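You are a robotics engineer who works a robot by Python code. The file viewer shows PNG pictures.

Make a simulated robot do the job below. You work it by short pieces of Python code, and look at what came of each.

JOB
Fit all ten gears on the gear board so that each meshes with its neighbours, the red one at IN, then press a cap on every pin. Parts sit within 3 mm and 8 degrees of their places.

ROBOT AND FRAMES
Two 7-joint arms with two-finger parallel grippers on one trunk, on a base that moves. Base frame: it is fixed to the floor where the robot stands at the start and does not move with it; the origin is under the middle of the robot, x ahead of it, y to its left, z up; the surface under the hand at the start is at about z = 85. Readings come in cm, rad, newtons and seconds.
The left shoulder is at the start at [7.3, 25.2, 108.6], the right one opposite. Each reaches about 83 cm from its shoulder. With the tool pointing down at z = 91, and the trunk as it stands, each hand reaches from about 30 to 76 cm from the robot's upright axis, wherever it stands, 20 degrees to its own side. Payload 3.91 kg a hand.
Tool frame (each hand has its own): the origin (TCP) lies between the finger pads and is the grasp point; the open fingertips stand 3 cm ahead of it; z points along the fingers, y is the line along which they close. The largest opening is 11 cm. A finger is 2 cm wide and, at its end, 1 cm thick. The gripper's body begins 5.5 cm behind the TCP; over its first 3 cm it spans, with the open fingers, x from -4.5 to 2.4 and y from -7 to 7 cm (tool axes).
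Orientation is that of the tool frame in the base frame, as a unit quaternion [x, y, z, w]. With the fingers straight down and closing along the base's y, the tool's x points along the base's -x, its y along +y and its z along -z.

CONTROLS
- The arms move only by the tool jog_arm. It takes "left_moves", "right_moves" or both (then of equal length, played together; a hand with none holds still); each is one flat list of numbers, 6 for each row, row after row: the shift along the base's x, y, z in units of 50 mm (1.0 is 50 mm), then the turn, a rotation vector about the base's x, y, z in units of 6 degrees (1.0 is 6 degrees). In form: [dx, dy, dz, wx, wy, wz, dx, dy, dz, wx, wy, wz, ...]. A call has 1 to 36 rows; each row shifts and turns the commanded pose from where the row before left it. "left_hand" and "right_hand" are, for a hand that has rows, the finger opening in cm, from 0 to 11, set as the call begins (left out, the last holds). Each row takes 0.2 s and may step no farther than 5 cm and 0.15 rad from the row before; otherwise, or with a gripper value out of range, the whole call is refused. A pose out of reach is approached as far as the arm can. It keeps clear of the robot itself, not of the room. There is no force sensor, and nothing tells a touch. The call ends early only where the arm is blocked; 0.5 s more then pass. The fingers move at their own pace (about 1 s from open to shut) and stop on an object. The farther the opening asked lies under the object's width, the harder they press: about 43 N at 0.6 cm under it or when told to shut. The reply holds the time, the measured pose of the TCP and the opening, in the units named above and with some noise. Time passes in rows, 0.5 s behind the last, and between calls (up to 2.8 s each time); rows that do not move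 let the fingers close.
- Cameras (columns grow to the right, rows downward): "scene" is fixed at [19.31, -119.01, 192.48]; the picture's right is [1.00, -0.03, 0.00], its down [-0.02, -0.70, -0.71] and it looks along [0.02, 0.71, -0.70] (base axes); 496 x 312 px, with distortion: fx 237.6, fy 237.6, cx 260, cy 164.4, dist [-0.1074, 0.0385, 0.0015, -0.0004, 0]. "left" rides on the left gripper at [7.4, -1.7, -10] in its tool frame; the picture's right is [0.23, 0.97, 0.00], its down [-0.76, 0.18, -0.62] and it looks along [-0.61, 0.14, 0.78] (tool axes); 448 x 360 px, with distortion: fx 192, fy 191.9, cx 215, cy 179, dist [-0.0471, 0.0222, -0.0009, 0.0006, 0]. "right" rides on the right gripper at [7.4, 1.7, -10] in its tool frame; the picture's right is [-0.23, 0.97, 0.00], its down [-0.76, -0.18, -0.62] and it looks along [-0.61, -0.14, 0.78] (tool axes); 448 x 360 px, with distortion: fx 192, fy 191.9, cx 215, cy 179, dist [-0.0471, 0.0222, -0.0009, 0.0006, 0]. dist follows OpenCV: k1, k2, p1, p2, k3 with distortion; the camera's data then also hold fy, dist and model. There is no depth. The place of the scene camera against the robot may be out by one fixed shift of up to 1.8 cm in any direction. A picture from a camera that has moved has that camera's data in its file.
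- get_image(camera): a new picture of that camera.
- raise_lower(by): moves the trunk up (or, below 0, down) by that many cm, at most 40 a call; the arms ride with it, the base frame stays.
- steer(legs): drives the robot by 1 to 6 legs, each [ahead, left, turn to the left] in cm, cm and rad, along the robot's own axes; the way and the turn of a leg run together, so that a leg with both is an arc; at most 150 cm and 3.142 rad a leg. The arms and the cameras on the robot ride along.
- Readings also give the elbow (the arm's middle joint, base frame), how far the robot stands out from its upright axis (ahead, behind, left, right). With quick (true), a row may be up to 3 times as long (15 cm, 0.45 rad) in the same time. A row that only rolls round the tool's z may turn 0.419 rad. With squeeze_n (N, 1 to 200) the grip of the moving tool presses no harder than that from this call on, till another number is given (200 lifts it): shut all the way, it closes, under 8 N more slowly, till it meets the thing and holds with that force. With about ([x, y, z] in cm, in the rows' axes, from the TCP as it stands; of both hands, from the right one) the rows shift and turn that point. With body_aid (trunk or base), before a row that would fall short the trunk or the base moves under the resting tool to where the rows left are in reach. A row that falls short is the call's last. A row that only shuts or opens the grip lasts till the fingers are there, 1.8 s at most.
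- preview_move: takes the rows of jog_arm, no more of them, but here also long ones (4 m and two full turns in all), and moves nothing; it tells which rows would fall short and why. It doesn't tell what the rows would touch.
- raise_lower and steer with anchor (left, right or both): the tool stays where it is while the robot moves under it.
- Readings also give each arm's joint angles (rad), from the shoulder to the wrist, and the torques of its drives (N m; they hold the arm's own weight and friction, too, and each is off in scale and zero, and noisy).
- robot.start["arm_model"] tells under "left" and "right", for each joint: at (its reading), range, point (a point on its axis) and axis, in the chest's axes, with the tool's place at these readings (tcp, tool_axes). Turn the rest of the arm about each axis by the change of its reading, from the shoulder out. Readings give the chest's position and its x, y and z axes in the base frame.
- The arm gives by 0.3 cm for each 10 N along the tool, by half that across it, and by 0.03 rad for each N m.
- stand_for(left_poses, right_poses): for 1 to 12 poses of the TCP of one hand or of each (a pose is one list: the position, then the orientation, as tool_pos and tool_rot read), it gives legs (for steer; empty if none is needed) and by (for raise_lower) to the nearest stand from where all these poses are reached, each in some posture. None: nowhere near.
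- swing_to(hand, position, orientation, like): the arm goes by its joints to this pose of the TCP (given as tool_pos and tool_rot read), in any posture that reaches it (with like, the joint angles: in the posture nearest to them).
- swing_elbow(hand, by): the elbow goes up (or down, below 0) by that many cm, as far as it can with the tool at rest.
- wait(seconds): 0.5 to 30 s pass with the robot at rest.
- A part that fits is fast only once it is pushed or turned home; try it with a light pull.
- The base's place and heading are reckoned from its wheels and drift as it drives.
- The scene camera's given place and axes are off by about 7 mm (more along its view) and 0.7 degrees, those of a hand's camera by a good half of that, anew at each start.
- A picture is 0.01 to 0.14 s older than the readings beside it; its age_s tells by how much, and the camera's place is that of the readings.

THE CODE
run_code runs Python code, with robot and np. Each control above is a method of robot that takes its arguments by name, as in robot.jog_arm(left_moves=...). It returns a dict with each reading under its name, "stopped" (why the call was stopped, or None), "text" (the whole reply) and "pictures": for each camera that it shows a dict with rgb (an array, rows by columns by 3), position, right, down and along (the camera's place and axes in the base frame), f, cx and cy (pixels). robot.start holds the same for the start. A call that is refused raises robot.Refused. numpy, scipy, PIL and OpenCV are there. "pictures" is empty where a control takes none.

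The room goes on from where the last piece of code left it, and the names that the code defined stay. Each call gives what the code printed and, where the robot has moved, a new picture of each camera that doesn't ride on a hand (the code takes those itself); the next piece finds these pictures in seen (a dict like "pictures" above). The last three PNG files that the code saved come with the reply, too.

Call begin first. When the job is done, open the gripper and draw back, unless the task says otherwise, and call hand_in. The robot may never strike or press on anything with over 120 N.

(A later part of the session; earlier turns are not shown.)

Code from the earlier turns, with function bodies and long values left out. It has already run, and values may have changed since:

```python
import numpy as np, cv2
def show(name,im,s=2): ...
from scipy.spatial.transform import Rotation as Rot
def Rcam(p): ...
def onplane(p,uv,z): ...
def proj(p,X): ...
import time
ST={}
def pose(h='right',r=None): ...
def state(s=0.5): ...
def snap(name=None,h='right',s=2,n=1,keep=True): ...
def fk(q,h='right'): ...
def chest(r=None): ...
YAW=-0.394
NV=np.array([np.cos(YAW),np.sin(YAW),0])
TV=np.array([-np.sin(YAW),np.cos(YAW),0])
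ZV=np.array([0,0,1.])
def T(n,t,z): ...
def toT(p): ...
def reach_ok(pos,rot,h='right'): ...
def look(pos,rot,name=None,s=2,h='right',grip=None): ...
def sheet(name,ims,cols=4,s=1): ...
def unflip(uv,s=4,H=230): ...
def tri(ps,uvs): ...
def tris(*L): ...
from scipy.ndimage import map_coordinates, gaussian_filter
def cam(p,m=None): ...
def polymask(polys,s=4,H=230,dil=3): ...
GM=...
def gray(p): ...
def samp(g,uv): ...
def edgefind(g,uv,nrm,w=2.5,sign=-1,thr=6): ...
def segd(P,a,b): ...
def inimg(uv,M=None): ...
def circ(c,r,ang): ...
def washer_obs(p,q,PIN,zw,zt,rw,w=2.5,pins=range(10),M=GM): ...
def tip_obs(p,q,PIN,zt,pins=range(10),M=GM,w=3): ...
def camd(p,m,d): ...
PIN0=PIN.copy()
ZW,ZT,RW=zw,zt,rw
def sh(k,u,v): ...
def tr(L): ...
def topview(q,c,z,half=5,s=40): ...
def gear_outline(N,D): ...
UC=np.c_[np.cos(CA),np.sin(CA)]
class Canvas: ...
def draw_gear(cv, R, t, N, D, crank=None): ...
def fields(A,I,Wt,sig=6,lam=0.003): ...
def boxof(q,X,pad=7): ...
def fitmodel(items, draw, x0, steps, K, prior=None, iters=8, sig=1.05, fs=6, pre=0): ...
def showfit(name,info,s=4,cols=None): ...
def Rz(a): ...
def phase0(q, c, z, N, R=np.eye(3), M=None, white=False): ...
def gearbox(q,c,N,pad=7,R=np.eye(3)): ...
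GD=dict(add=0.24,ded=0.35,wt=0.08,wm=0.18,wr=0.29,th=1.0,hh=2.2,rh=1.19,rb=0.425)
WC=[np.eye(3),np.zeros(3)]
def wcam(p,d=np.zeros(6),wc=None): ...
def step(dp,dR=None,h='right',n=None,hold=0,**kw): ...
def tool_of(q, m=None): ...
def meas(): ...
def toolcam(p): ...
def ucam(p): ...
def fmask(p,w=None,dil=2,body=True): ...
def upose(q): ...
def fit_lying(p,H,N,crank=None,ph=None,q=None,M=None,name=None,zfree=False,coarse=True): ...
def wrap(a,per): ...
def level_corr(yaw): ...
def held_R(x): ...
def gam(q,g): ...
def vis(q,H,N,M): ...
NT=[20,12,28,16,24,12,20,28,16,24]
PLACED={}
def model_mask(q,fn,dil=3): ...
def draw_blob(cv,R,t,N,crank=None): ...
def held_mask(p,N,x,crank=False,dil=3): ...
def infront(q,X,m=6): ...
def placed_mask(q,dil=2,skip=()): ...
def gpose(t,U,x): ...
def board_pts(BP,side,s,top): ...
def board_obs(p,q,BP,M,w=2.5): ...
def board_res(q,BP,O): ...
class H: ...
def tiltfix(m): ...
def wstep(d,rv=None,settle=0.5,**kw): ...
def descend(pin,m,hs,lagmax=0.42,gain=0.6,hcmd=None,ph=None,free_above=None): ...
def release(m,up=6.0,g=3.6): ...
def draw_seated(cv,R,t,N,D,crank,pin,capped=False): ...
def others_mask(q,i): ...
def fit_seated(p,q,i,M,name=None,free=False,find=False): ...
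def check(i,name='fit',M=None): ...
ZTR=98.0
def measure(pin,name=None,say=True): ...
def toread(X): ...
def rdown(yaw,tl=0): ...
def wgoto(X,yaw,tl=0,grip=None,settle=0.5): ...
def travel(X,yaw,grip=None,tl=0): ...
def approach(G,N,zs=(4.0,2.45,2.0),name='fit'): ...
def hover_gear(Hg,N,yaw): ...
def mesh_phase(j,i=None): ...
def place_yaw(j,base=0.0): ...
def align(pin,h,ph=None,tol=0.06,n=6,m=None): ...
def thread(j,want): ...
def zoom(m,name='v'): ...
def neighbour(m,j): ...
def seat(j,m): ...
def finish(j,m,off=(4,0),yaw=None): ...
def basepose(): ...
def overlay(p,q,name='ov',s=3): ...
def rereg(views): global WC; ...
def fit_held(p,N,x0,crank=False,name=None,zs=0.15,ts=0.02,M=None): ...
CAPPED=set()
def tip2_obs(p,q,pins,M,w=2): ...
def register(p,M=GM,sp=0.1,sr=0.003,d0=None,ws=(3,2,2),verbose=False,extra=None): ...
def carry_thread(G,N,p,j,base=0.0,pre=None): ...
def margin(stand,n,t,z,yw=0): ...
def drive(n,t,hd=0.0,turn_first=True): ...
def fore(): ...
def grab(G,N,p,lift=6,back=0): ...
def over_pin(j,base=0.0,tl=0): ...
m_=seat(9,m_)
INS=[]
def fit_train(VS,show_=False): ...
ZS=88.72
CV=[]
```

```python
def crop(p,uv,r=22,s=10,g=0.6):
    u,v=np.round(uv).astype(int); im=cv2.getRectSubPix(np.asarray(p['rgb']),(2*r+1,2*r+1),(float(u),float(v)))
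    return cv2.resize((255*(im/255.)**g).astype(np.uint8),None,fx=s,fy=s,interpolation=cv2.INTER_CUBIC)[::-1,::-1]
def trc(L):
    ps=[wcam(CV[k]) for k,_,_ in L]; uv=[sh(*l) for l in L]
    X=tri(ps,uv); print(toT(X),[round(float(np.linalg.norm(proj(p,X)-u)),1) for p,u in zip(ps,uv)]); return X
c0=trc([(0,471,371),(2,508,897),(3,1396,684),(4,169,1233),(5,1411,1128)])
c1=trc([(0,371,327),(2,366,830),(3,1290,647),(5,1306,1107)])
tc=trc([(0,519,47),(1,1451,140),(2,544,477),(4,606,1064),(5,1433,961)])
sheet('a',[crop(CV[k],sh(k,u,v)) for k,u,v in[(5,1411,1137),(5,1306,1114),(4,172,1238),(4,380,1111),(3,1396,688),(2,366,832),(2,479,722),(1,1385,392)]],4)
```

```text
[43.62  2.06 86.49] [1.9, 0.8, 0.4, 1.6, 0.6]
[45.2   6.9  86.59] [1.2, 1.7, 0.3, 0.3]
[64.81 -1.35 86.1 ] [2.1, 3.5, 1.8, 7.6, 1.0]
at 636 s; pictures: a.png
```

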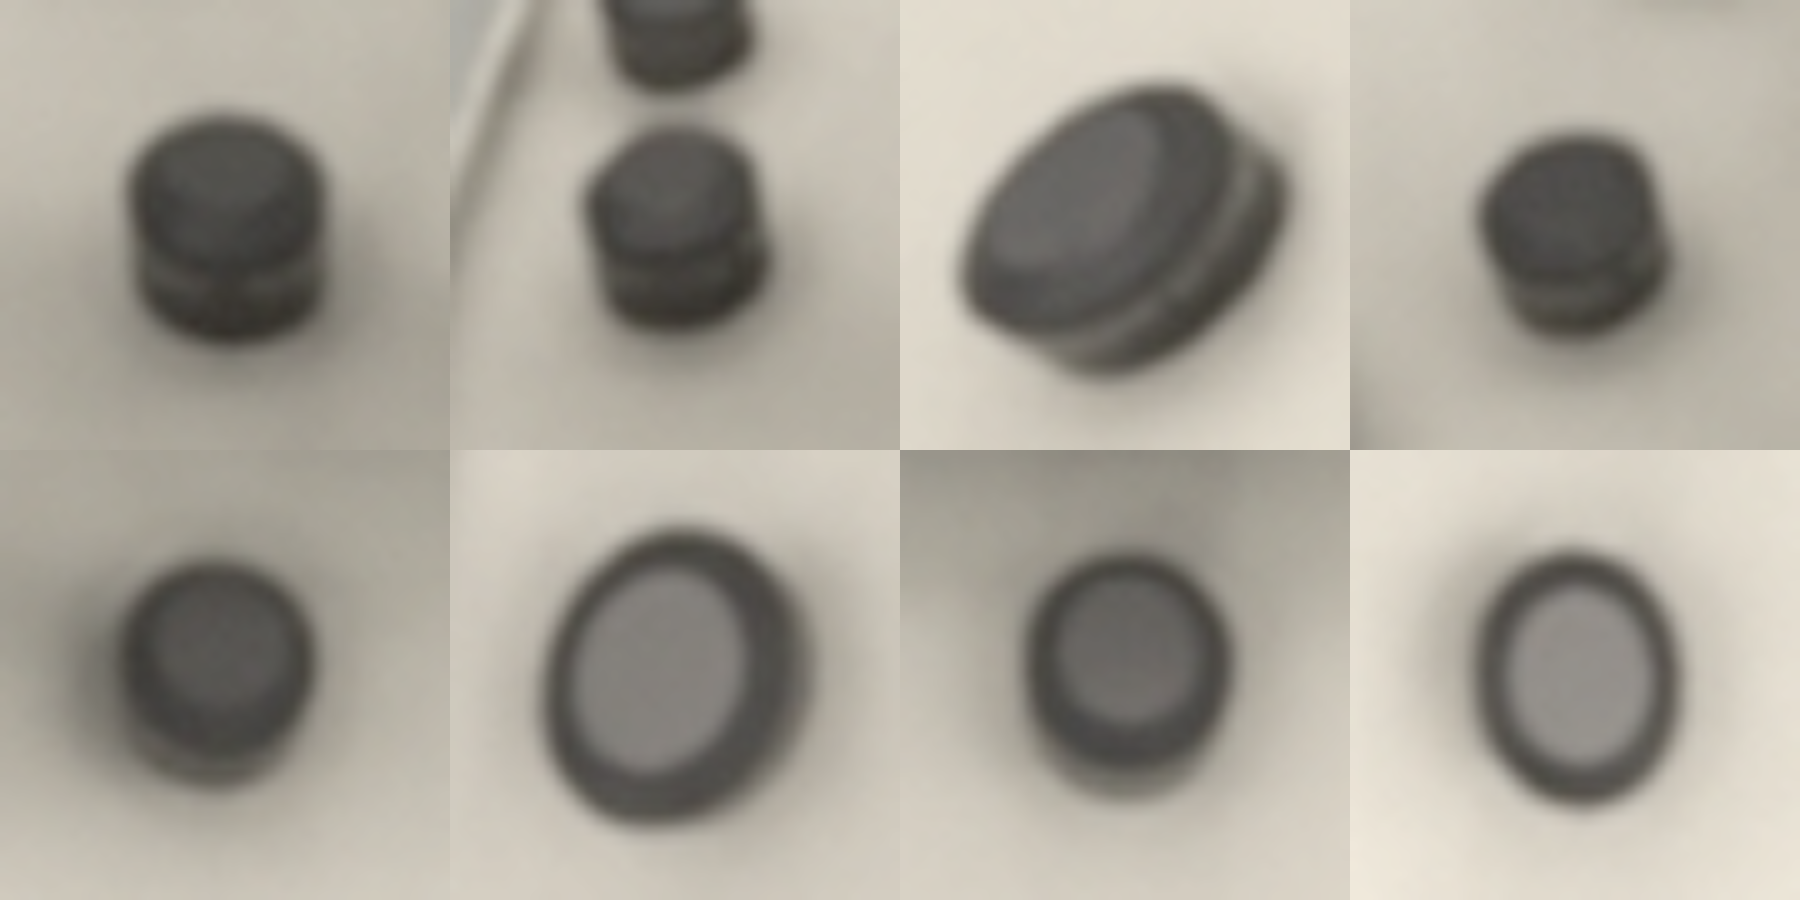

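```python
CD=dict(r=0.8,h=1.25,rt=0.58,ch=0.2)
def draw_cap(cv,R,t,D,k0=1):
    # t: centre of the top
    ring=lambda r,z:cv.px(np.c_[UC*r,np.full(48,z)]@R.T+t)
    a,b,c=ring(D['r'],-D['h']),ring(D['r'],-D['ch']),ring(D['rt'],0)
    cv.fill(cv2.convexHull(np.r_[a,b].astype(np.float32))[:,0],k0)
    cv.fill(cv2.convexHull(np.r_[b,c].astype(np.float32))[:,0],k0+1)
    cv.fill(c,k0+2)
def capbox(q,c,pad=6,R=np.eye(3)): return boxof(q,np.r_[np.c_[UC*0.85,np.full(48,-1.35)],np.c_[UC*0.85,np.zeros(48)]]@R.T+c,pad)
QV=[wcam(p) for p in CV]
seeds=[(471,371),(371,327),(371,252),(456,247),(460,187),(404,144),(469,133),(407,94),(476,85),(427,59)]
CAPS=[onplane(QV[0],sh(0,u,v),86.5)[0] for u,v in seeds]
def capvis(q,c,M): 
    return infront(q,c) and inimg(proj(q,np.r_[np.c_[UC*0.95,np.full(48,-1.3)],np.c_[UC*0.95,np.zeros(48)]]+c),M).all() and np.linalg.norm(c-q['position'])<24
obs=[]
for ci,c in enumerate(CAPS):
    for k,q in enumerate(QV):
        if capvis(q,c,GM) and not (k==5 and ci>1):
            x,info=fitmodel([(gam(q,1.8),capbox(q,c,8),GM)],lambda cv,x,j:draw_cap(cv,np.eye(3),x,CD),c,[.04,.04,0],4,iters=10,fs=5)
            obs.append((ci,k,x))
print(len(obs))
items=[(gam(QV[k],1.8),capbox(QV[k],x,5),GM) for ci,k,x in obs]
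def dr(cv,x,j):
    ci,k,_=obs[j]; off=x[25+3*k:28+3*k]
    draw_cap(cv,np.eye(3),np.r_[x[5+2*ci:7+2*ci],x[4]]+off,dict(zip(CD,x[:4])))
x0=np.r_[list(CD.values()),86.5,np.array([np.mean([x[:2] for c_,k,x in obs if c_==ci],0) for ci in range(10)]).ravel(),np.zeros(18)]
x,info=fitmodel(items,dr,x0,[.025,.06,.03,.05,.05]+[.04]*38,4,iters=7,fs=5,prior=(x0,[1]*25+[0.06]*18))
print(dict(zip(CD,x[:4].round(3))),x[4],x[25:].reshape(6,3))
CAPS=[np.r_[x[5+2*i:7+2*i],x[4]] for i in range(10)]; print(toT(np.array(CAPS)))
info['out']=info['out'][:12]; showfit('fit',info,5,3)
for L in([(0,384,47),(1,1280,135),(2,386,478),(4,505,970),(5,1318,967)],[(3,1204,803),(5,1211,1243),(4,48,1162)],[(3,1481,815),(5,1517,1241)]): trc(L)
```

```text
33
{'r': np.float64(0.903), 'h': np.float64(1.512), 'rt': np.float64(0.58), 'ch': np.float64(0.361)} 86.75079607148527 [[-0.13 -0.01 -0.01]
 [-0.01  0.01 -0.02]
 [ 0.04  0.05  0.04]
 [ 0.05 -0.03  0.03]
 [ 0.02  0.06 -0.03]
 [ 0.03 -0.08  0.07]]
[[43.59  2.1  86.75]
 [45.21  6.97 86.75]
 [48.76  7.57 86.75]
 [49.16  2.99 86.75]
 [52.69  2.87 86.75]
 [55.74  6.67 86.75]
 [56.73  2.43 86.75]
 [60.03  6.99 86.75]
 [61.    1.98 86.75]
 [63.59  5.79 86.75]]
[65.51  9.38 85.73] [1.2, 1.3, 1.6, 0.5, 1.1]
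[39.04  9.35 85.92] [0.8, 0.2, 0.9]
[38.93 -1.01 85.98] [1.0, 1.1]
at 636 s; pictures: none, as the robot has not moved
```

View /workdir/runs/start0/fit.png

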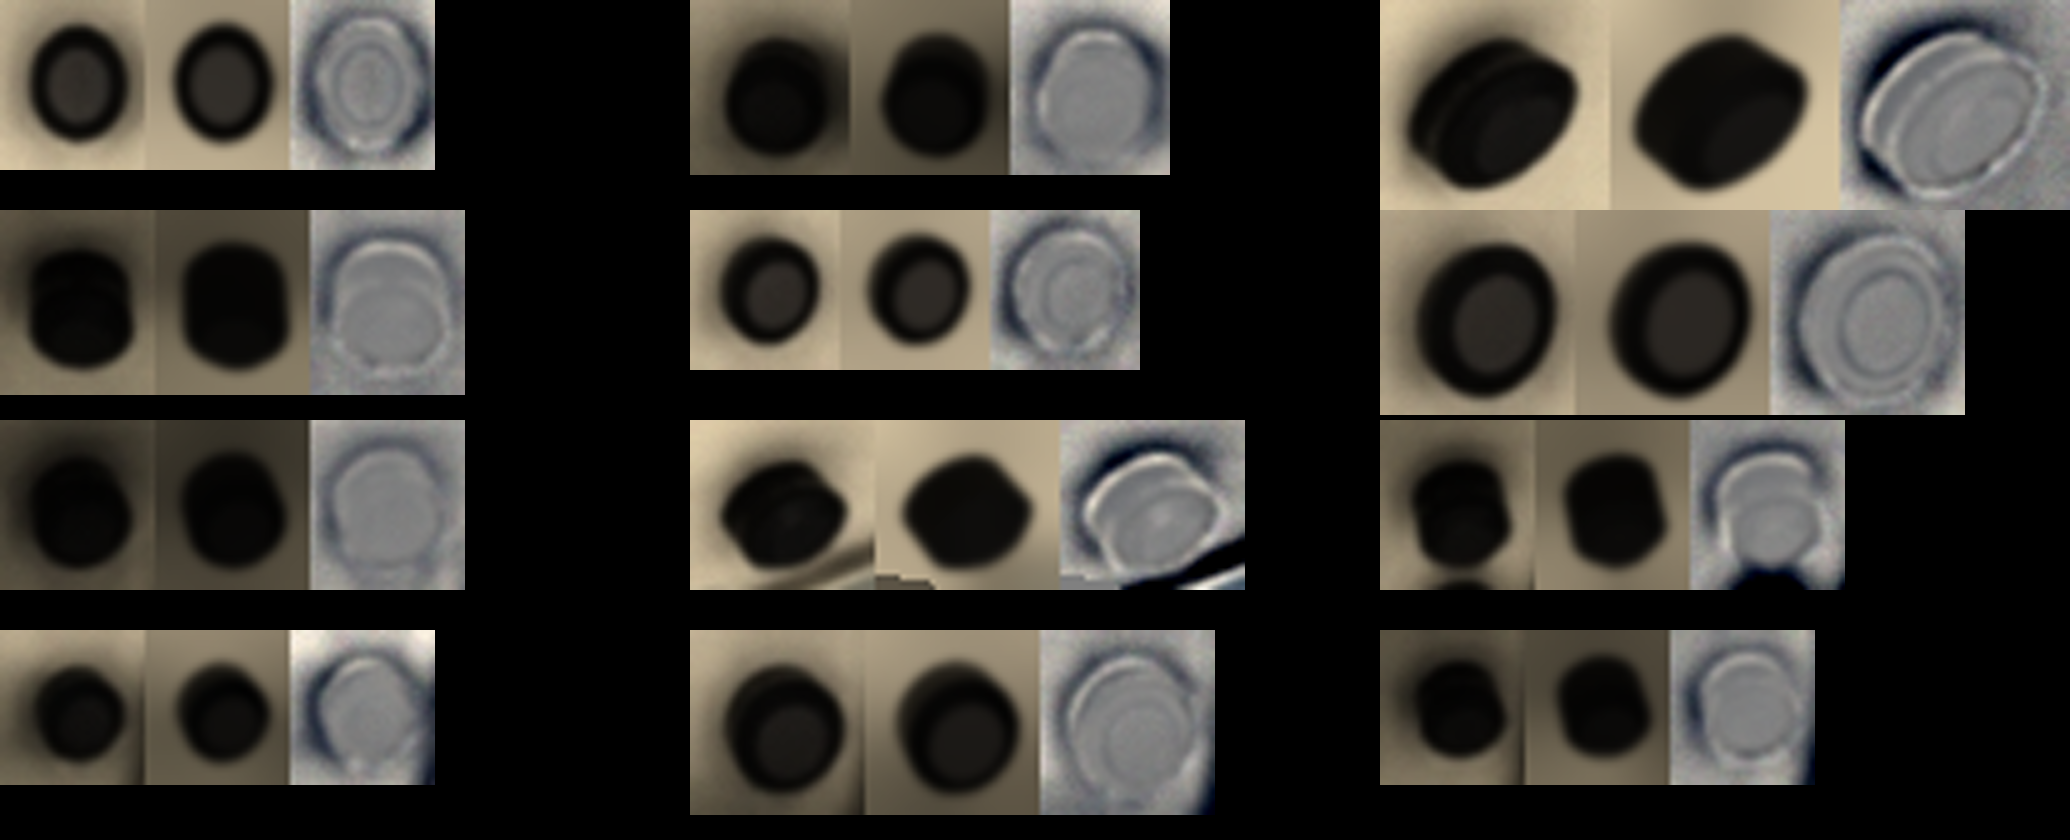

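```python
CD=dict(r=0.87,h=1.38,rt=0.57,ch=0.3); CAPZ={}; ZCAP=86.68
def seated_draw(cv,i,off,ph):
    g=PLACED[i]; c=np.r_[PIN0[i],ZS]+off
    draw_gear(cv,Rz(ph),c,NT[i],GD,g['crank']-ph if 'crank' in g and False else None)
    if i in CAPPED: cv.prism(np.eye(3),np.r_[c[:2],off[2]],UC*0.86,CAPZ[i]-1.35,CAPZ[i]-0.15,5,5,True)
    else: cv.prism(np.eye(3),np.r_[c[:2],off[2]],UC*0.38,ZS,ZT,5,5,True)
def clutter_mask(q,i):
    def fn(cv):
        for j,g in PLACED.items():
            c=np.r_[PIN0[j],ZS]
            if not infront(q,c): continue
            if j!=i: draw_blob(cv,np.eye(3),c,NT[j])
            if j!=i and j in CAPPED: cv.prism(np.eye(3),c,UC*0.95,0,1.6,1,1,True)
            if 'crank' in g: cv.prism(np.eye(3),c,UC*0.65+2.05*np.array([np.cos(g['crank']),np.sin(g['crank'])]),-1.2,3.7,1,1,True)
    return model_mask(q,fn,0)
def refine(p,q,M,near,verbose=False,name=None):
    ids=[i for i in range(10) if np.linalg.norm(PIN0[i]-near)<13 and infront(q,np.r_[PIN0[i],ZS]) and vis(q,np.r_[PIN0[i],ZS],NT[i],M)>0.35]
    ids=sorted(ids,key=lambda i:np.linalg.norm(PIN0[i]-near))[:5]
    qg=gam(q,1.5); items=[(qg,gearbox(q,np.r_[PIN0[i],ZS],NT[i],5),M|clutter_mask(q,i)) for i in ids]
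    # one phase change for the whole train is not assumed: phases are held
    x,info=fitmodel(items,lambda cv,x,j:seated_draw(cv,ids[j],x,PLACED[ids[j]]['ph']),np.zeros(3),[.03,.03,.05],6,iters=6,prior=(np.zeros(3),[.05,.05,.02]))
    if verbose: print('refine',ids,(toT(-x)*10).round(2),info['cost'].round(0))
    if name: showfit(name,info,3)
    q2=dict(q); q2['position']=q['position']-x
    return q2,x,ids
t0=time.time()
for (p,q),j in zip(INS,[9,5,1,1,5,9,8,1,4]): refine(p,q,fmask(p),PIN0[j],True)
print(time.time()-t0)
RIM=dict(l=8.85,r=-0.6,near=39.5,far=64.8)
def clearance(ci,yaw,left,op=2.7):
    c=toT(CAPS[ci])[:2]; u=np.array([np.cos(yaw),np.sin(yaw)]); w=np.array([-u[1],u[0]])
    P=np.array([c+a*u+s*b*w for s in(-1,1) for a in np.linspace(-1,1,9) for b in np.linspace(op/2,op/2+1.05,5)])
    d=[RIM['l']-P[:,1].max(),P[:,1].min()-RIM['r'],P[:,0].min()-RIM['near'],RIM['far']-P[:,0].max()]
    d+=[np.linalg.norm(P-toT(CAPS[k])[:2],axis=1).min()-0.88 for k in left if k!=ci]
    return min(d)
for ci in range(10): print(ci,toT(CAPS[ci])[:2],[round(clearance(ci,a,range(10)),1) for a in np.radians(np.arange(-90,91,15))])
```

```text
refine [9, 8, 6, 7] [-0.06  0.06 -0.14] [ 9. 19. 13. 14.]
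refine [5, 6, 4, 3, 7] [ 0.01 -0.05 -0.28] [29.  8. 15. 15. 13.]
refine [1, 0, 2, 3, 4] [ 0.37 -0.26 -0.82] [20. 22. 12. 18. 10.]
refine [1, 0, 2, 3, 4] [ 0.29 -0.54 -0.48] [15.  9. 14. 20. 15.]
refine [5, 6, 4, 3, 7] [ 0.04  0.02 -0.09] [17.  9. 14. 21. 16.]
refine [9, 8, 6, 7] [-0.29  0.29  0.03] [14. 19.  5. 18.]
refine [8, 9, 7, 6] [ 0.03  0.25 -0.26] [21. 17. 14. 16.]
refine [1, 0, 2, 3, 4] [-0.11 -0.34 -0.9 ] [42. 29. 10. 16. 10.]
refine [4, 5, 3, 6, 1] [ 0.04 -0.13 -0.19] [13. 26. 14. 11. 25.]
8.042675495147705
0 [43.59  2.1 ] [np.float64(1.7), np.float64(1.1), np.float64(0.6), np.float64(0.3), np.float64(0.1), np.float64(0.1), np.float64(0.3), np.float64(0.1), np.float64(0.1), np.float64(0.3), np.float64(0.6), np.float64(1.1), np.float64(1.7)]
1 [45.21  6.97] [np.float64(0.3), np.float64(0.3), np.float64(-0.2), np.float64(-0.5), np.float64(-0.7), np.float64(-0.7), np.float64(-0.5), np.float64(-0.7), np.float64(-0.7), np.float64(-0.5), np.float64(-0.2), np.float64(0.1), np.float64(0.3)]
2 [48.76  7.57] [np.float64(0.3), np.float64(-0.3), np.float64(-0.8), np.float64(-1.1), np.float64(-1.3), np.float64(-1.3), np.float64(-1.1), np.float64(-1.3), np.float64(-1.3), np.float64(-1.1), np.float64(-0.8), np.float64(-0.3), np.float64(0.3)]
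3 [49.16  2.99] [np.float64(0.3), np.float64(0.1), np.float64(0.2), np.float64(0.7), np.float64(1.0), np.float64(1.0), np.float64(1.2), np.float64(1.0), np.float64(1.0), np.float64(0.5), np.float64(0.1), np.float64(0.2), np.float64(0.3)]
4 [52.69  2.87] [np.float64(0.3), np.float64(0.1), np.float64(0.2), np.float64(0.7), np.float64(0.9), np.float64(0.9), np.float64(1.1), np.float64(0.9), np.float64(0.9), np.float64(0.5), np.float64(0.1), np.float64(0.2), np.float64(0.3)]
5 [55.74  6.67] [np.float64(1.0), np.float64(0.6), np.float64(0.1), np.float64(-0.2), np.float64(-0.4), np.float64(-0.4), np.float64(-0.2), np.float64(-0.4), np.float64(-0.4), np.float64(-0.2), np.float64(0.1), np.float64(0.6), np.float64(1.0)]
6 [56.73  2.43] [np.float64(0.8), np.float64(0.6), np.float64(0.8), np.float64(0.6), np.float64(0.5), np.float64(0.5), np.float64(0.6), np.float64(0.5), np.float64(0.5), np.float64(0.6), np.float64(0.6), np.float64(0.7), np.float64(0.8)]
7 [60.03  6.99] [np.float64(0.3), np.float64(0.3), np.float64(-0.2), np.float64(-0.5), np.float64(-0.7), np.float64(-0.7), np.float64(-0.5), np.float64(-0.7), np.float64(-0.7), np.float64(-0.5), np.float64(-0.2), np.float64(0.3), np.float64(0.3)]
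8 [61.    1.98] [np.float64(1.0), np.float64(0.8), np.float64(0.5), np.float64(0.2), np.float64(0.0), np.float64(0.0), np.float64(0.2), np.float64(0.0), np.float64(0.0), np.float64(0.2), np.float64(0.5), np.float64(1.0), np.float64(1.0)]
9 [63.59  5.79] [np.float64(-1.2), np.float64(-1.4), np.float64(-1.4), np.float64(-1.2), np.float64(-0.9), np.float64(-0.4), np.float64(0.2), np.float64(-0.4), np.float64(-0.9), np.float64(-1.2), np.float64(-1.4), np.float64(-1.4), np.float64(-1.2)]
at 636 s; pictures: none, as the robot has not moved
```

```python
def tv(q,z,s=50):
    n=np.arange(67,37,-1/s); t=np.arange(11,-3,-1/s)
    X=n[:,None,None]*NV+t[None,:,None]*TV+z*ZV
    cc=(X-q['position'])@Rcam(q); uv=proj(q,X.reshape(-1,3)).reshape(len(n),len(t),2).astype(np.float32); uv[(cc[...,2]<3)|(np.hypot(cc[...,0],cc[...,1])>1.9*cc[...,2])]=-9
    im=cv2.remap(np.asarray(q['rgb']),uv[...,0],uv[...,1],cv2.INTER_CUBIC)
    for tt in(RIM['l'],RIM['r']): cv2.line(im,(int((11-tt)*s),0),(int((11-tt)*s),len(n)),(255,0,0),1)
    for nn in(RIM['near'],RIM['far']): cv2.line(im,(0,int((67-nn)*s)),(len(t),int((67-nn)*s)),(255,0,0),1)
    return im
sheet('a',[tv(QV[k],85.9,32) for k in(1,2,3,4)],4)
```

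```text
at 636 s; pictures: a.png
```

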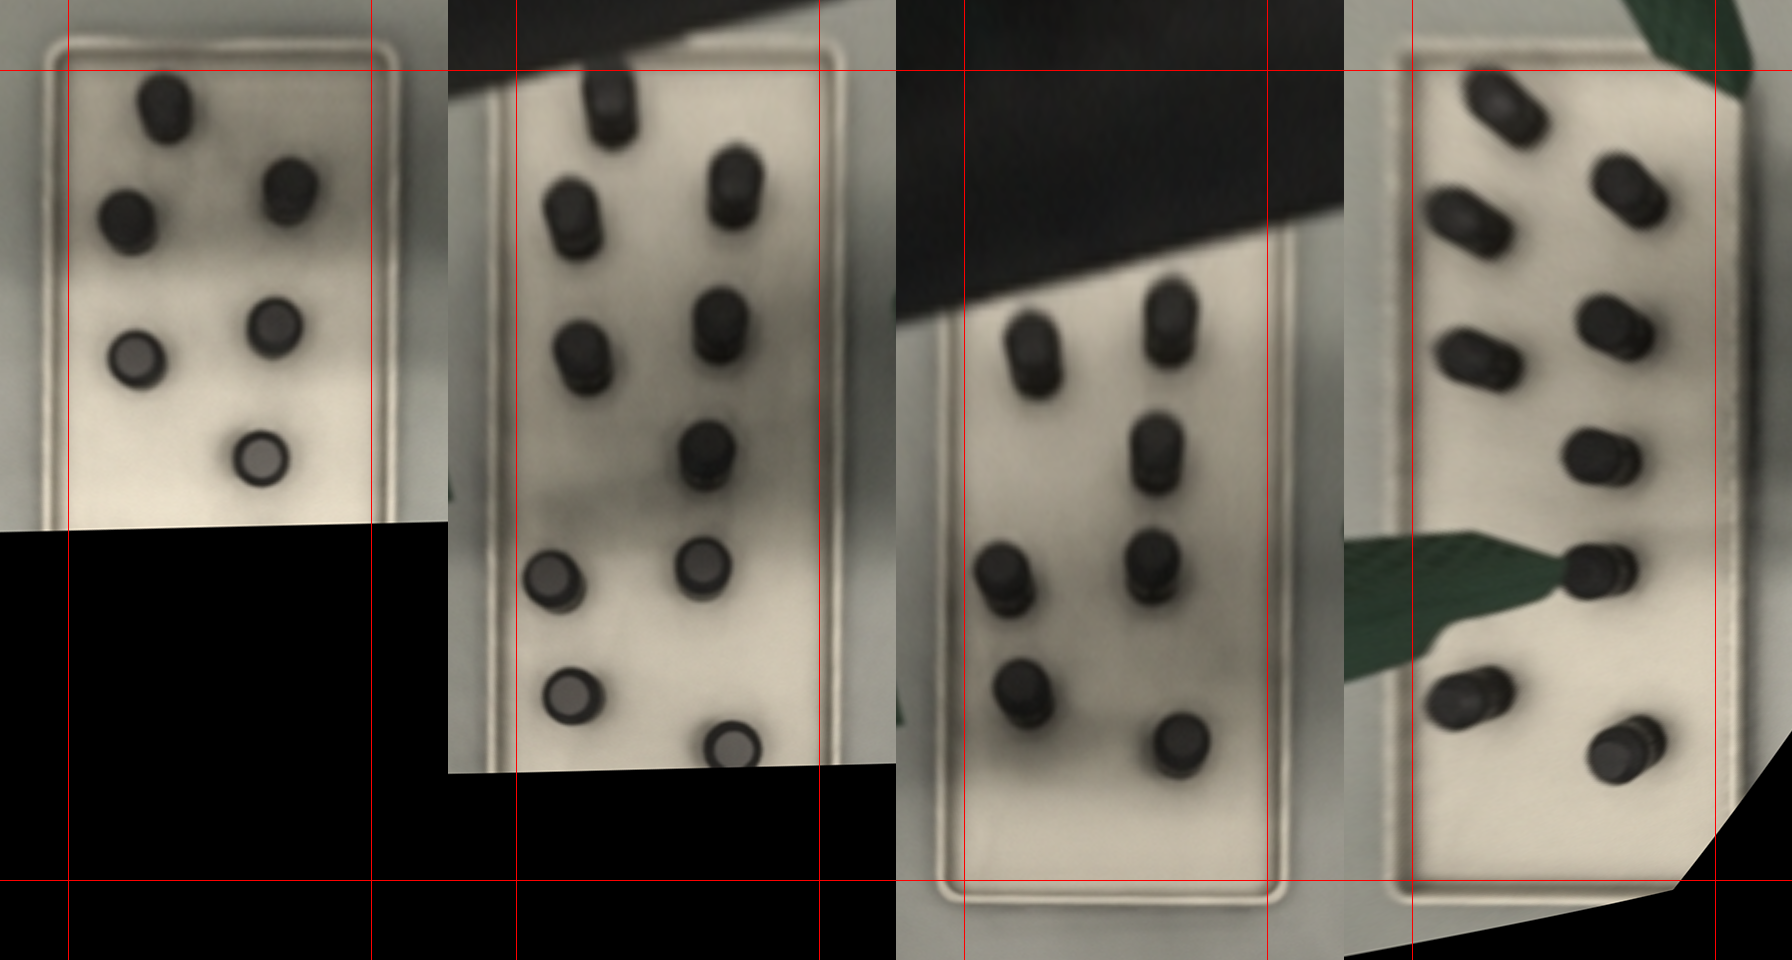

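```python
RIM=dict(l=9.25,r=-0.95,near=39.15,far=65.4); LEFT=list(range(10))
def caps_mask(q,ci):
    def fn(cv):
        for k in LEFT:
            if k!=ci and infront(q,CAPS[k]): cv.prism(np.eye(3),CAPS[k],UC*1.0,-1.4,0,1,1,True)
    return model_mask(q,fn,2)
def fit_cap(p,c,ci,name=None,coarse=False):
    q=wcam(p); M=fmask(p,dil=1)|caps_mask(q,ci); dr=lambda cv,x,j:draw_cap(cv,np.eye(3),x,CD)
    c=np.r_[c[:2],ZCAP]
    if coarse: c,info=fitmodel([(q,capbox(q,c,12),M)],dr,c,[.1,.1,0],4,iters=8,pre=2,fs=12)
    x,info=fitmodel([(gam(q,1.3),capbox(q,c,6),M)],dr,c,[.04,.04,0],4,iters=10,fs=4)
    if name: showfit(name,info,6)
    return x,info,q
def approach_cap(ci,yw,op=2.7,zs=(3.7,2.45,1.97)):
    cl=clearance(ci,yw,LEFT,op); print('clearance %.2f'%cl)
    if cl<0.35: raise RuntimeError('tight')
    c=CAPS[ci]; travel(np.r_[c[:2],93.0],YAW+yw,grip=op)
    for k,zz in enumerate(zs):
        p=snap(keep=False); c,info,q=fit_cap(p,c,ci,coarse=k==0)
        t,U=upose(q); zt_=(t[2]+pose()[0][2])/2; d=np.r_[c[:2]-t[:2],ZCAP+zz-zt_]
        print('rel',(U.T@(c-t)).round(2),'z %.2f'%zt_,'cost',info['cost'].round(1),'move',toT(d).round(2))
        if np.linalg.norm(d[:2])>(0.9 if k==0 else 0.35): raise RuntimeError('large correction')
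        wstep(d)
    p=snap(keep=False); c,info,q=fit_cap(p,c,ci,'fit'); t,U=upose(q)
    print('rel',(U.T@(c-t)).round(2),'z %.2f'%t[2],pose()[0][2],'cost',info['cost'].round(1),'tilt',U[2,:2].round(4).tolist())
    show('v',p['rgb'][70:210,150:290][::-1,::-1],6)
    return c,p
c,p=approach_cap(3,0.0)
```

```text
clearance 1.30
goto err [-0.32 -0.08  0.07] [0. 0. 0.]
rel [ 0.03 -0.11 -6.11] z 92.87 cost [3.9] move [ 0.06 -0.1  -2.49]
rel [-0.11 -0.05 -3.66] z 90.39 cost [3.8] move [-0.09 -0.04 -1.26]
rel [ 0.1   0.1  -2.52] z 89.22 cost [3.8] move [ 0.11  0.1  -0.57]
rel [ 0.11  0.1  -2.02] z 88.69 88.73 cost [4.6] tilt [0.004, 0.0013]
at 644 s; pictures: scene, fit.png, v.png
```

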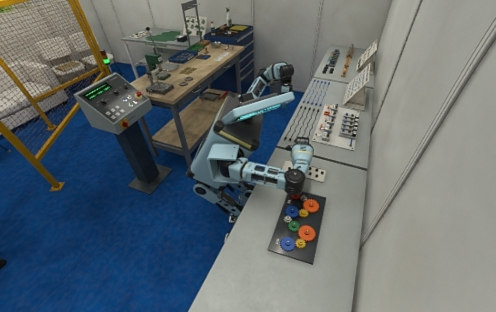

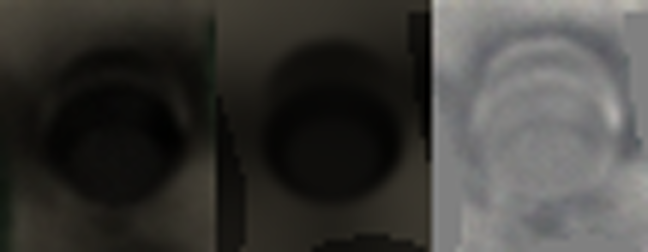

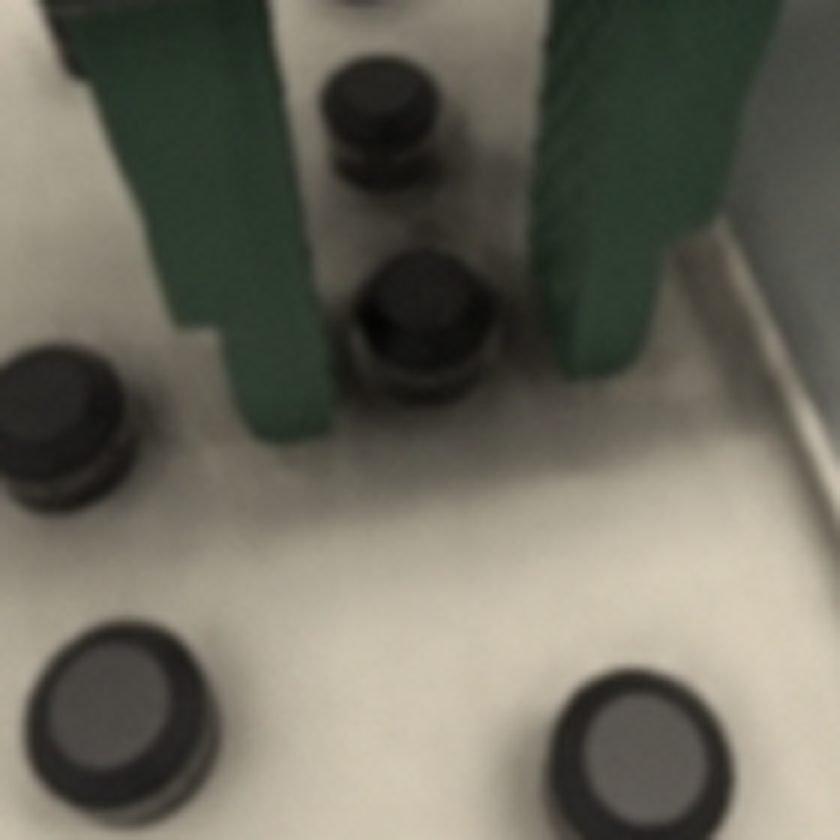

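```python
def cap_R(x): return Rot.from_rotvec([x[3],x[4],0]).as_matrix()
def fit_cap_held(p,x0,name=None,g=1.6,dims=False,D=None):
    q=ucam(p); M=fmask(p,dil=0); D=D or CD
    def dr(cv,x,j): draw_cap(cv,cap_R(x),x[:3],dict(D,h=x[5],ch=x[6],rt=x[7]) if dims else D)
    x0=np.r_[x0[:5],D['h'],D['ch'],D['rt']]
    x,info=fitmodel([(gam(q,g),capbox(q,x0[:3],6),M)],dr,x0,[.04,0,0,0,0,.06*dims,.05*dims,.03*dims],4,iters=12,fs=5)
    if name: showfit(name,info,6)
    return x,info
def grab_cap(ci,c,p):
    t,U=upose(wcam(p)); r=U.T@(c-t); zg=r[2]+0.5*(t[2]-pose()[0][2])
    step([0,0,0],hold=4,grip=0); print('grip',ST['right_grip_width'])
    step([0,0,1.8],n=2); step([0,0,ZTR-pose()[0][2]],n=4); state(0.5); print('grip',ST['right_grip_width'])
    if not 1.35<ST['right_grip_width']<1.9: raise RuntimeError('grip')
    LEFT.remove(ci)
    return np.r_[r[0],-0.015,zg,0,0]
x0=grab_cap(3,c,p)
wgoto(T(52,-8,98),YAW)
p=snap(keep=False)
for g in(1,1.6,2.2):
    x,info=fit_cap_held(p,x0,'fit',g,True); print(g,x0.round(3).tolist(),x.round(3).tolist(),info['cost'])
show('v',(255*(p['rgb'][100:180,180:260][::-1,::-1]/255.)**0.6).astype(np.uint8),10)
```

```text
grip 1.68
grip 1.68
goto err [ 0.32 -0.36  0.12] [-0. -0.  0.]
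1 [0.112, -0.015, -2.033, 0.0, 0.0] [-0.024, -0.015, -2.033, 0.0, 0.0, 0.913, -0.017, 0.137] [7.63]
1.6 [0.112, -0.015, -2.033, 0.0, 0.0] [-0.01, -0.015, -2.033, 0.0, 0.0, 0.956, -0.041, 0.319] [3.53]
2.2 [0.112, -0.015, -2.033, 0.0, 0.0] [-0.032, -0.015, -2.033, 0.0, 0.0, 0.914, 0.273, 0.941] [1.79]
at 650 s; pictures: scene, fit.png, v.png
```

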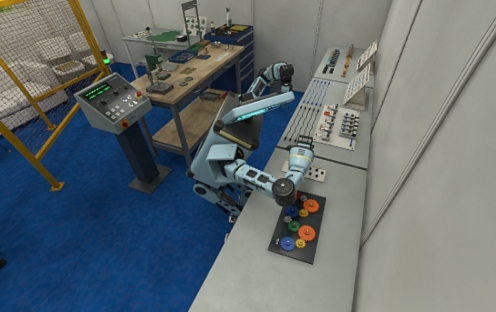

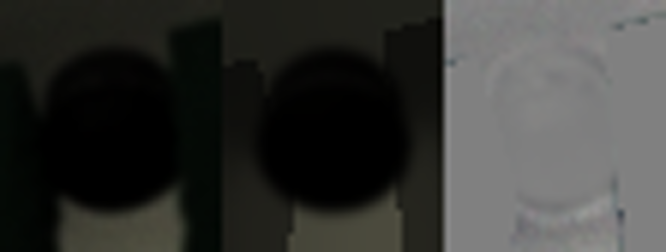

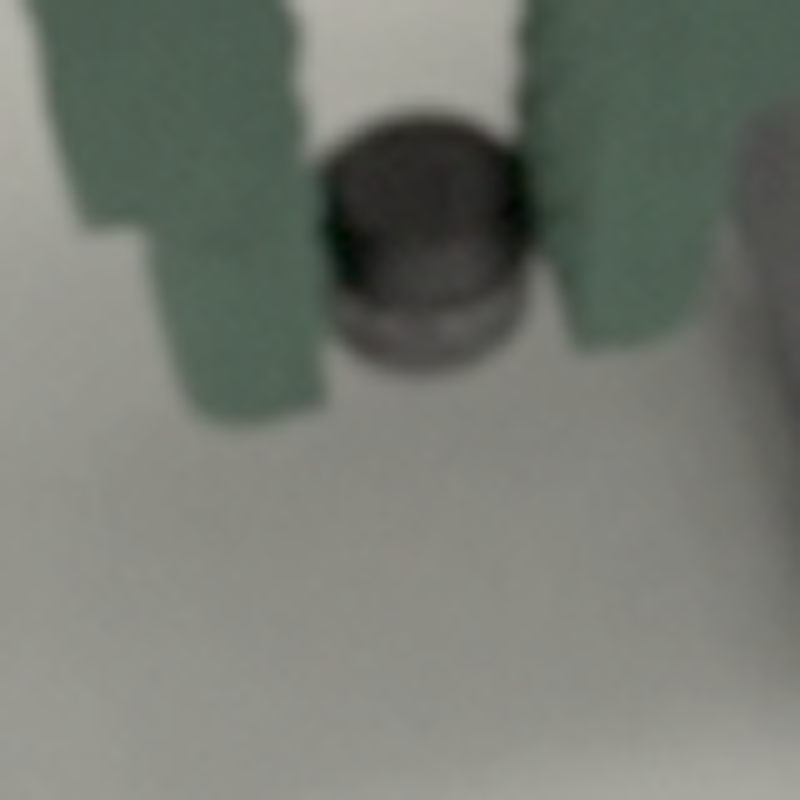

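```python
def cap_profile(p):
    q=ucam(p); xs=np.arange(-2.4,1.8,0.01); g=np.asarray(p['rgb']).astype(float).mean(2)
    v=np.mean([samp(g,proj(q,np.c_[xs,np.full(len(xs),y),np.full(len(xs),-2.5)])) for y in(-0.12,-0.02,0.08)],0)
    return xs,v
ps=[snap(keep=False) for i in range(4)]
xs=cap_profile(ps[0])[0]; v=np.mean([cap_profile(p_)[1] for p_ in ps],0)
print([(round(a,2),int(b)) for a,b in zip(xs[::8],v[::8])])
print(ucam(p)['position'])
```

```text
[(np.float64(-2.4), 96), (np.float64(-2.32), 95), (np.float64(-2.24), 95), (np.float64(-2.16), 94), (np.float64(-2.08), 94), (np.float64(-2.0), 92), (np.float64(-1.92), 92), (np.float64(-1.84), 91), (np.float64(-1.76), 90), (np.float64(-1.68), 90), (np.float64(-1.6), 90), (np.float64(-1.52), 89), (np.float64(-1.44), 89), (np.float64(-1.36), 89), (np.float64(-1.28), 89), (np.float64(-1.2), 83), (np.float64(-1.12), 66), (np.float64(-1.04), 46), (np.float64(-0.96), 39), (np.float64(-0.88), 40), (np.float64(-0.8), 44), (np.float64(-0.72), 44), (np.float64(-0.64), 34), (np.float64(-0.56), 26), (np.float64(-0.48), 25), (np.float64(-0.4), 27), (np.float64(-0.32), 26), (np.float64(-0.24), 26), (np.float64(-0.16), 24), (np.float64(-0.08), 20), (np.float64(-0.0), 15), (np.float64(0.08), 14), (np.float64(0.16), 13), (np.float64(0.24), 13), (np.float64(0.32), 13), (np.float64(0.4), 13), (np.float64(0.48), 13), (np.float64(0.56), 14), (np.float64(0.64), 14), (np.float64(0.72), 14), (np.float64(0.8), 14), (np.float64(0.88), 14), (np.float64(0.96), 13), (np.float64(1.04), 21), (np.float64(1.12), 46), (np.float64(1.2), 82), (np.float64(1.28), 112), (np.float64(1.36), 127), (np.float64(1.44), 131), (np.float64(1.52), 131), (np.float64(1.6), 132), (np.float64(1.68), 133), (np.float64(1.76), 134)]
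[-7.41  1.57  9.83]
at 650 s; pictures: none, as the robot has not moved
```

```python
CD=dict(r=0.9,h=1.4,rt=0.6,ch=0.45)
def cap_edges(n=3):
    ps=[snap(keep=False) for i in range(n)]; xs=cap_profile(ps[0])[0]; v=np.mean([cap_profile(p_)[1] for p_ in ps],0)**1.6
    d=np.gradient(gaussian_filter(v,4)); a=(xs>-1.9)&(xs<-0.7); b=(xs>0.4)&(xs<1.7)
    x1=xs[a][d[a].argmin()]; x2=xs[b][d[b].argmax()]; c=ucam(ps[0])['position']; D=c[2]+2.5
    return (x1-c[0])/D,(x2-c[0])/D,c,ps[0]
def held_cap(zt_):
    s1,s2,c,p=cap_edges(); Dt=c[2]-zt_
    xa=s2*(Dt+0.45)-0.9+c[0]; xb=s1*(Dt+1.4)+0.9+c[0]
    H.N=1; H.x=np.array([(xa+xb)/2+CAPBIAS,-0.015,zt_]); print('held cap x %.3f / %.3f z %.2f'%(xa,xb,zt_))
    H.mask=model_mask(ucam(p),lambda cv:cv.prism(np.eye(3),H.x,UC*0.95,-1.45,0,1,1,True),2)
    return p
CAPBIAS=0.0
def force(tau0):
    cp,cR=chest(); p_,R_,J=fk(ST['right_joint angles']); Jm=np.array([cR@np.cross(a,(p_-o)/100) for a,o in J])
    return -np.linalg.lstsq(Jm[:4],(np.array(ST['right_joint torques'])-tau0)[:4],rcond=None)[0]
def cmeasure(pin,say=True,tau0=None):
    p=snap(keep=False); p['wc']=[WC[0].copy(),WC[1].copy()]; M=fmask(p)|(H.mask if H.N else 0)
    d,info=register(p,M); q,off,ids=refine(p,wcam(p,d),M,PIN0[pin]); t,U=upose(q); B=t+U@(H.x-[0,0,1.4])
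    m=dict(p=p,q=q,t=t,U=U,R=U,B=B,e=PIN0[pin]-B[:2],h=B[2]-ZS,info=info,d=d)
    if say: print('err mm',(toT(np.r_[m['e'],0])[:2]*10).round(2),'above hub %.2f'%m['h'],'tilt',(toT(U[:,2])[:2]*1000).round(0),'| ref',(toT(off)*10).round(1),len(ids),'' if tau0 is None else 'F %s'%toT(force(tau0)).round(0))
    return m
def calign(pin,h,tol=0.055,n=7):
    for k in range(n):
        m=cmeasure(pin); dz=h-m['h']; tf=tiltfix(m)
        if np.linalg.norm(m['e'])<tol and abs(dz)<0.2 and np.linalg.norm(tf)<0.009: break
        g=1.0 if np.linalg.norm(m['e'])>0.25 else 0.65
        wstep(np.r_[g*m['e'],dz if abs(dz)>0.12 else 0],(tf if np.linalg.norm(tf)>0.006 else 0*tf))
    else: m=cmeasure(pin)
    m['hcmd']=m['h']; return m
def cdescend(pin,m,hs,lagmax=0.4,tau0=None):
    hcmd=m['hcmd']
    for h in hs:
        e=m['e']*0.5 if (m['h']>0.75 and np.linalg.norm(m['e'])>0.03) else np.zeros(2)
        r=wstep(np.r_[e,h-hcmd]); hcmd=h
        print('cmd %.2f'%h,end=' '); m=cmeasure(pin,tau0=tau0); m['hcmd']=hcmd
        if r['stopped'] or m['h']-hcmd>lagmax: print('LAG %.2f'%(m['h']-hcmd)); break
    return m
def czoom(m,name='v'): show(name,(255*(m['p']['rgb'][70:200,155:285][::-1,::-1]/255.)**0.7).astype(np.uint8),7)
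held_cap(-2.02)
travel(np.r_[PIN0[3],ZS+2.2+3.42]-H.x[0]*NV,YAW)
m_=calign(3,1.35); czoom(m_)
```

```text
held cap x 0.289 / 0.250 z -2.02
err mm [-1.69 -0.16] above hub 2.06 tilt [ 0. -3.] | ref [-0.4  0.3  0.4] 5 
err mm [0.54 0.74] above hub 1.50 tilt [ 3. -3.] | ref [-0.2  0.2  0.5] 5 
err mm [-0.33  0.29] above hub 1.40 tilt [-0. -3.] | ref [-0.3  0.4  0.2] 5
at 655 s; pictures: scene, v.png
```

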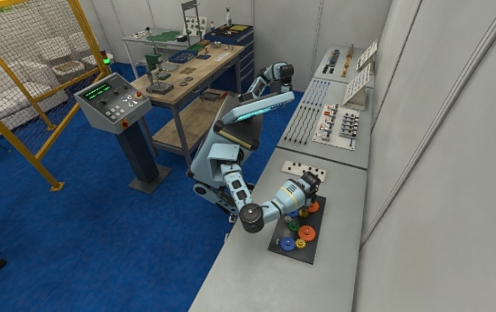

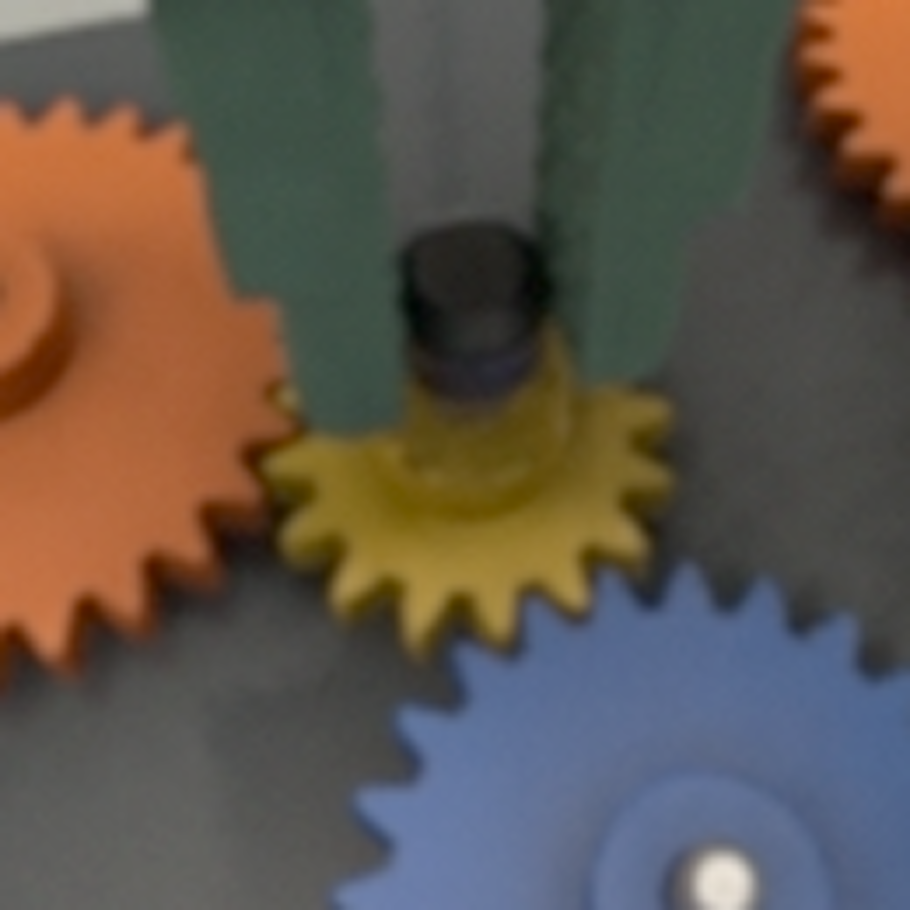

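```python
m_=cdescend(3,m_,[1.15,0.95]); tau0=np.array(ST['right_joint torques'])
m_=cdescend(3,m_,[0.75,0.55,0.35,0.15,-0.05,-0.25],lagmax=0.45,tau0=tau0); czoom(m_)
```

```text
cmd 1.15 err mm [-0.36  0.28] above hub 1.19 tilt [ 3. -4.] | ref [-0.3 -0.2  0.6] 5 
cmd 0.95 err mm [-0.43  0.31] above hub 1.05 tilt [ 3. -4.] | ref [-0.3 -0.1  0.5] 5 
cmd 0.75 err mm [-0.03 -0.56] above hub 0.79 tilt [ 2. -4.] | ref [-0.4 -0.   0.4] 5 F [ 1.  1. -1.]
cmd 0.55 err mm [ 0.68 -0.12] above hub 0.61 tilt [ 1. -4.] | ref [-0.3  0.   0.4] 5 F [1. 0. 1.]
cmd 0.35 err mm [ 0.15 -0.18] above hub 0.53 tilt [ 0. -5.] | ref [-0.4 -0.2  0.6] 5 F [1. 0. 4.]
cmd 0.15 err mm [-1.12 -0.02] above hub 0.20 tilt [-5. -4.] | ref [0.2 0.3 0.1] 5 F [6. 1. 2.]
cmd -0.05 err mm [-1.2  -0.32] above hub 0.01 tilt [-1. -4.] | ref [ 0.3 -0.2  0.4] 5 F [ 4. -0.  2.]
cmd -0.25 err mm [-1.22 -0.19] above hub -0.15 tilt [-0. -6.] | ref [ 0.3 -0.2  0.4] 5 F [4. 2. 2.]
at 663 s; pictures: scene, v.png
```

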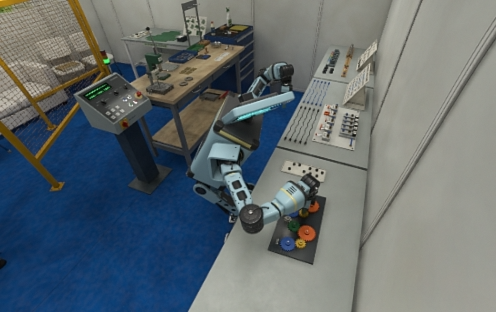

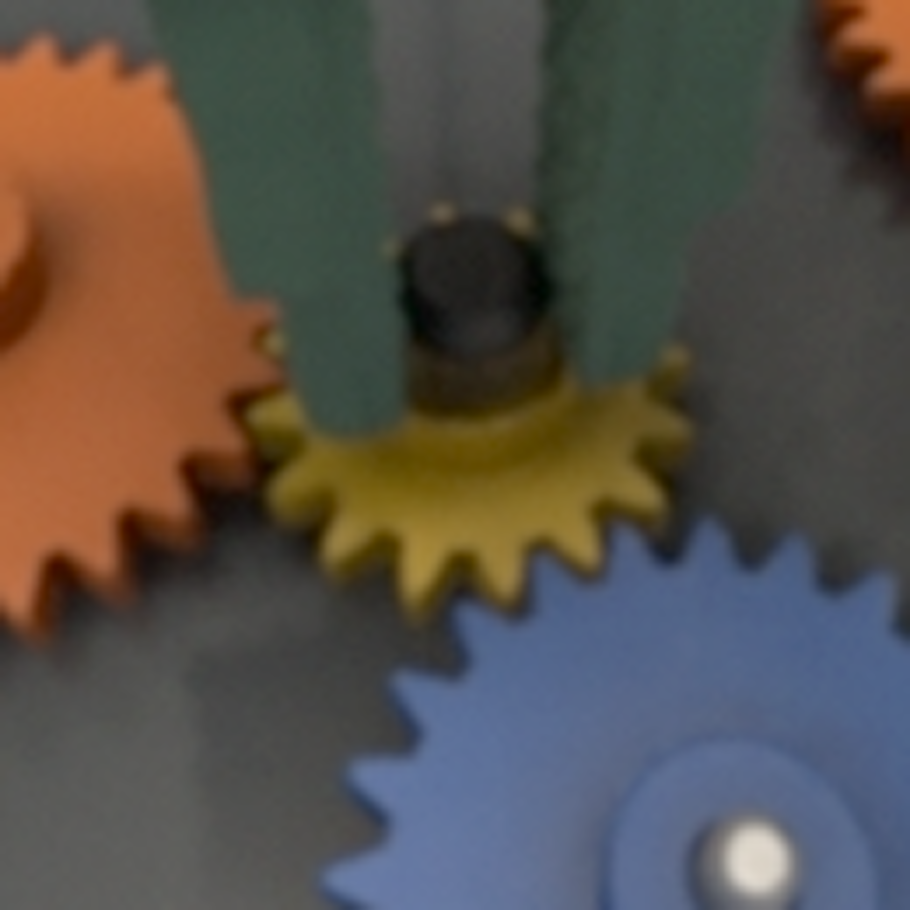

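```python
m_=cdescend(3,m_,[-0.45,-0.65,-0.85,-1.05,-1.25],lagmax=0.85,tau0=tau0); czoom(m_); print(ST['right_grip_width'])
```

```text
cmd -0.45 err mm [-1.24 -0.2 ] above hub -0.17 tilt [-2. -6.] | ref [ 0.3 -0.2  0.4] 5 F [3. 1. 6.]
cmd -0.65 err mm [-1.38 -0.23] above hub -0.17 tilt [-1. -2.] | ref [ 0.3 -0.2  0.4] 5 F [ 2. -3. 10.]
cmd -0.85 err mm [-1.38 -0.23] above hub -0.17 tilt [-5. -3.] | ref [ 0.4 -0.2  0.4] 5 F [ 4. -3. 14.]
cmd -1.05 err mm [-1.4  -0.22] above hub -0.17 tilt [-8. -4.] | ref [ 0.3 -0.2  0.4] 5 F [ 0. -5. 20.]
LAG 0.88
1.68
at 667 s; pictures: scene, v.png
```

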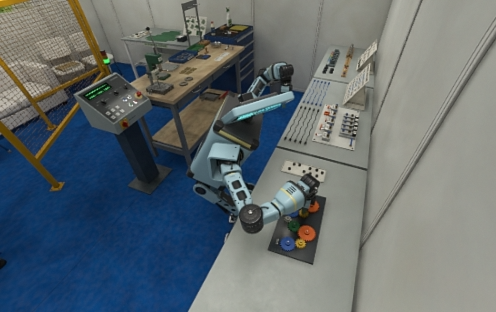

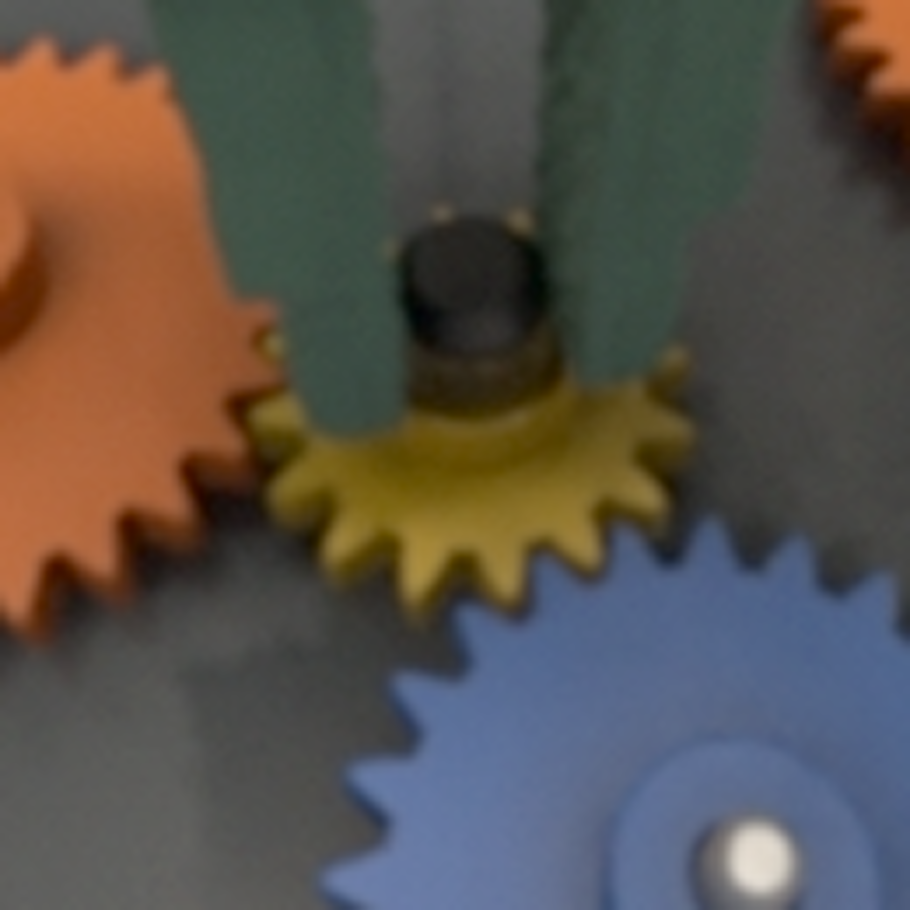

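```python
hc=m_['hcmd']
for h in[-0.6,-0.2,0.0,0.15,0.3]:
    wstep([0,0,h-hc]); hc=h; print('cmd %.2f'%h,end=' '); m_=cmeasure(3,tau0=tau0); m_['hcmd']=hc
    if m_['h']>0.05: break
czoom(m_)
```

```text
cmd -0.60 err mm [-1.4  -0.21] above hub -0.17 tilt [-5. -0.] | ref [ 0.4 -0.   0.3] 5 F [ 3. -4. 11.]
cmd -0.20 err mm [-1.77 -0.13] above hub -0.10 tilt [-3. -1.] | ref [ 0.2 -0.3  0.5] 5 F [ 5. -3.  2.]
cmd 0.00 err mm [-1.73 -0.13] above hub -0.10 tilt [-1. -2.] | ref [ 0.1 -0.1  0.4] 5 F [ 5. -2. -2.]
cmd 0.15 err mm [-1.69 -0.16] above hub -0.09 tilt [ 2. -5.] | ref [ 0.3 -0.1  0.3] 5 F [ 4. -0. -6.]
cmd 0.30 err mm [-0.63 -0.45] above hub 0.43 tilt [ 1. -4.] | ref [-0.3  0.   0.5] 5 F [ 2. -0. -1.]
at 672 s; pictures: scene, v.png
```

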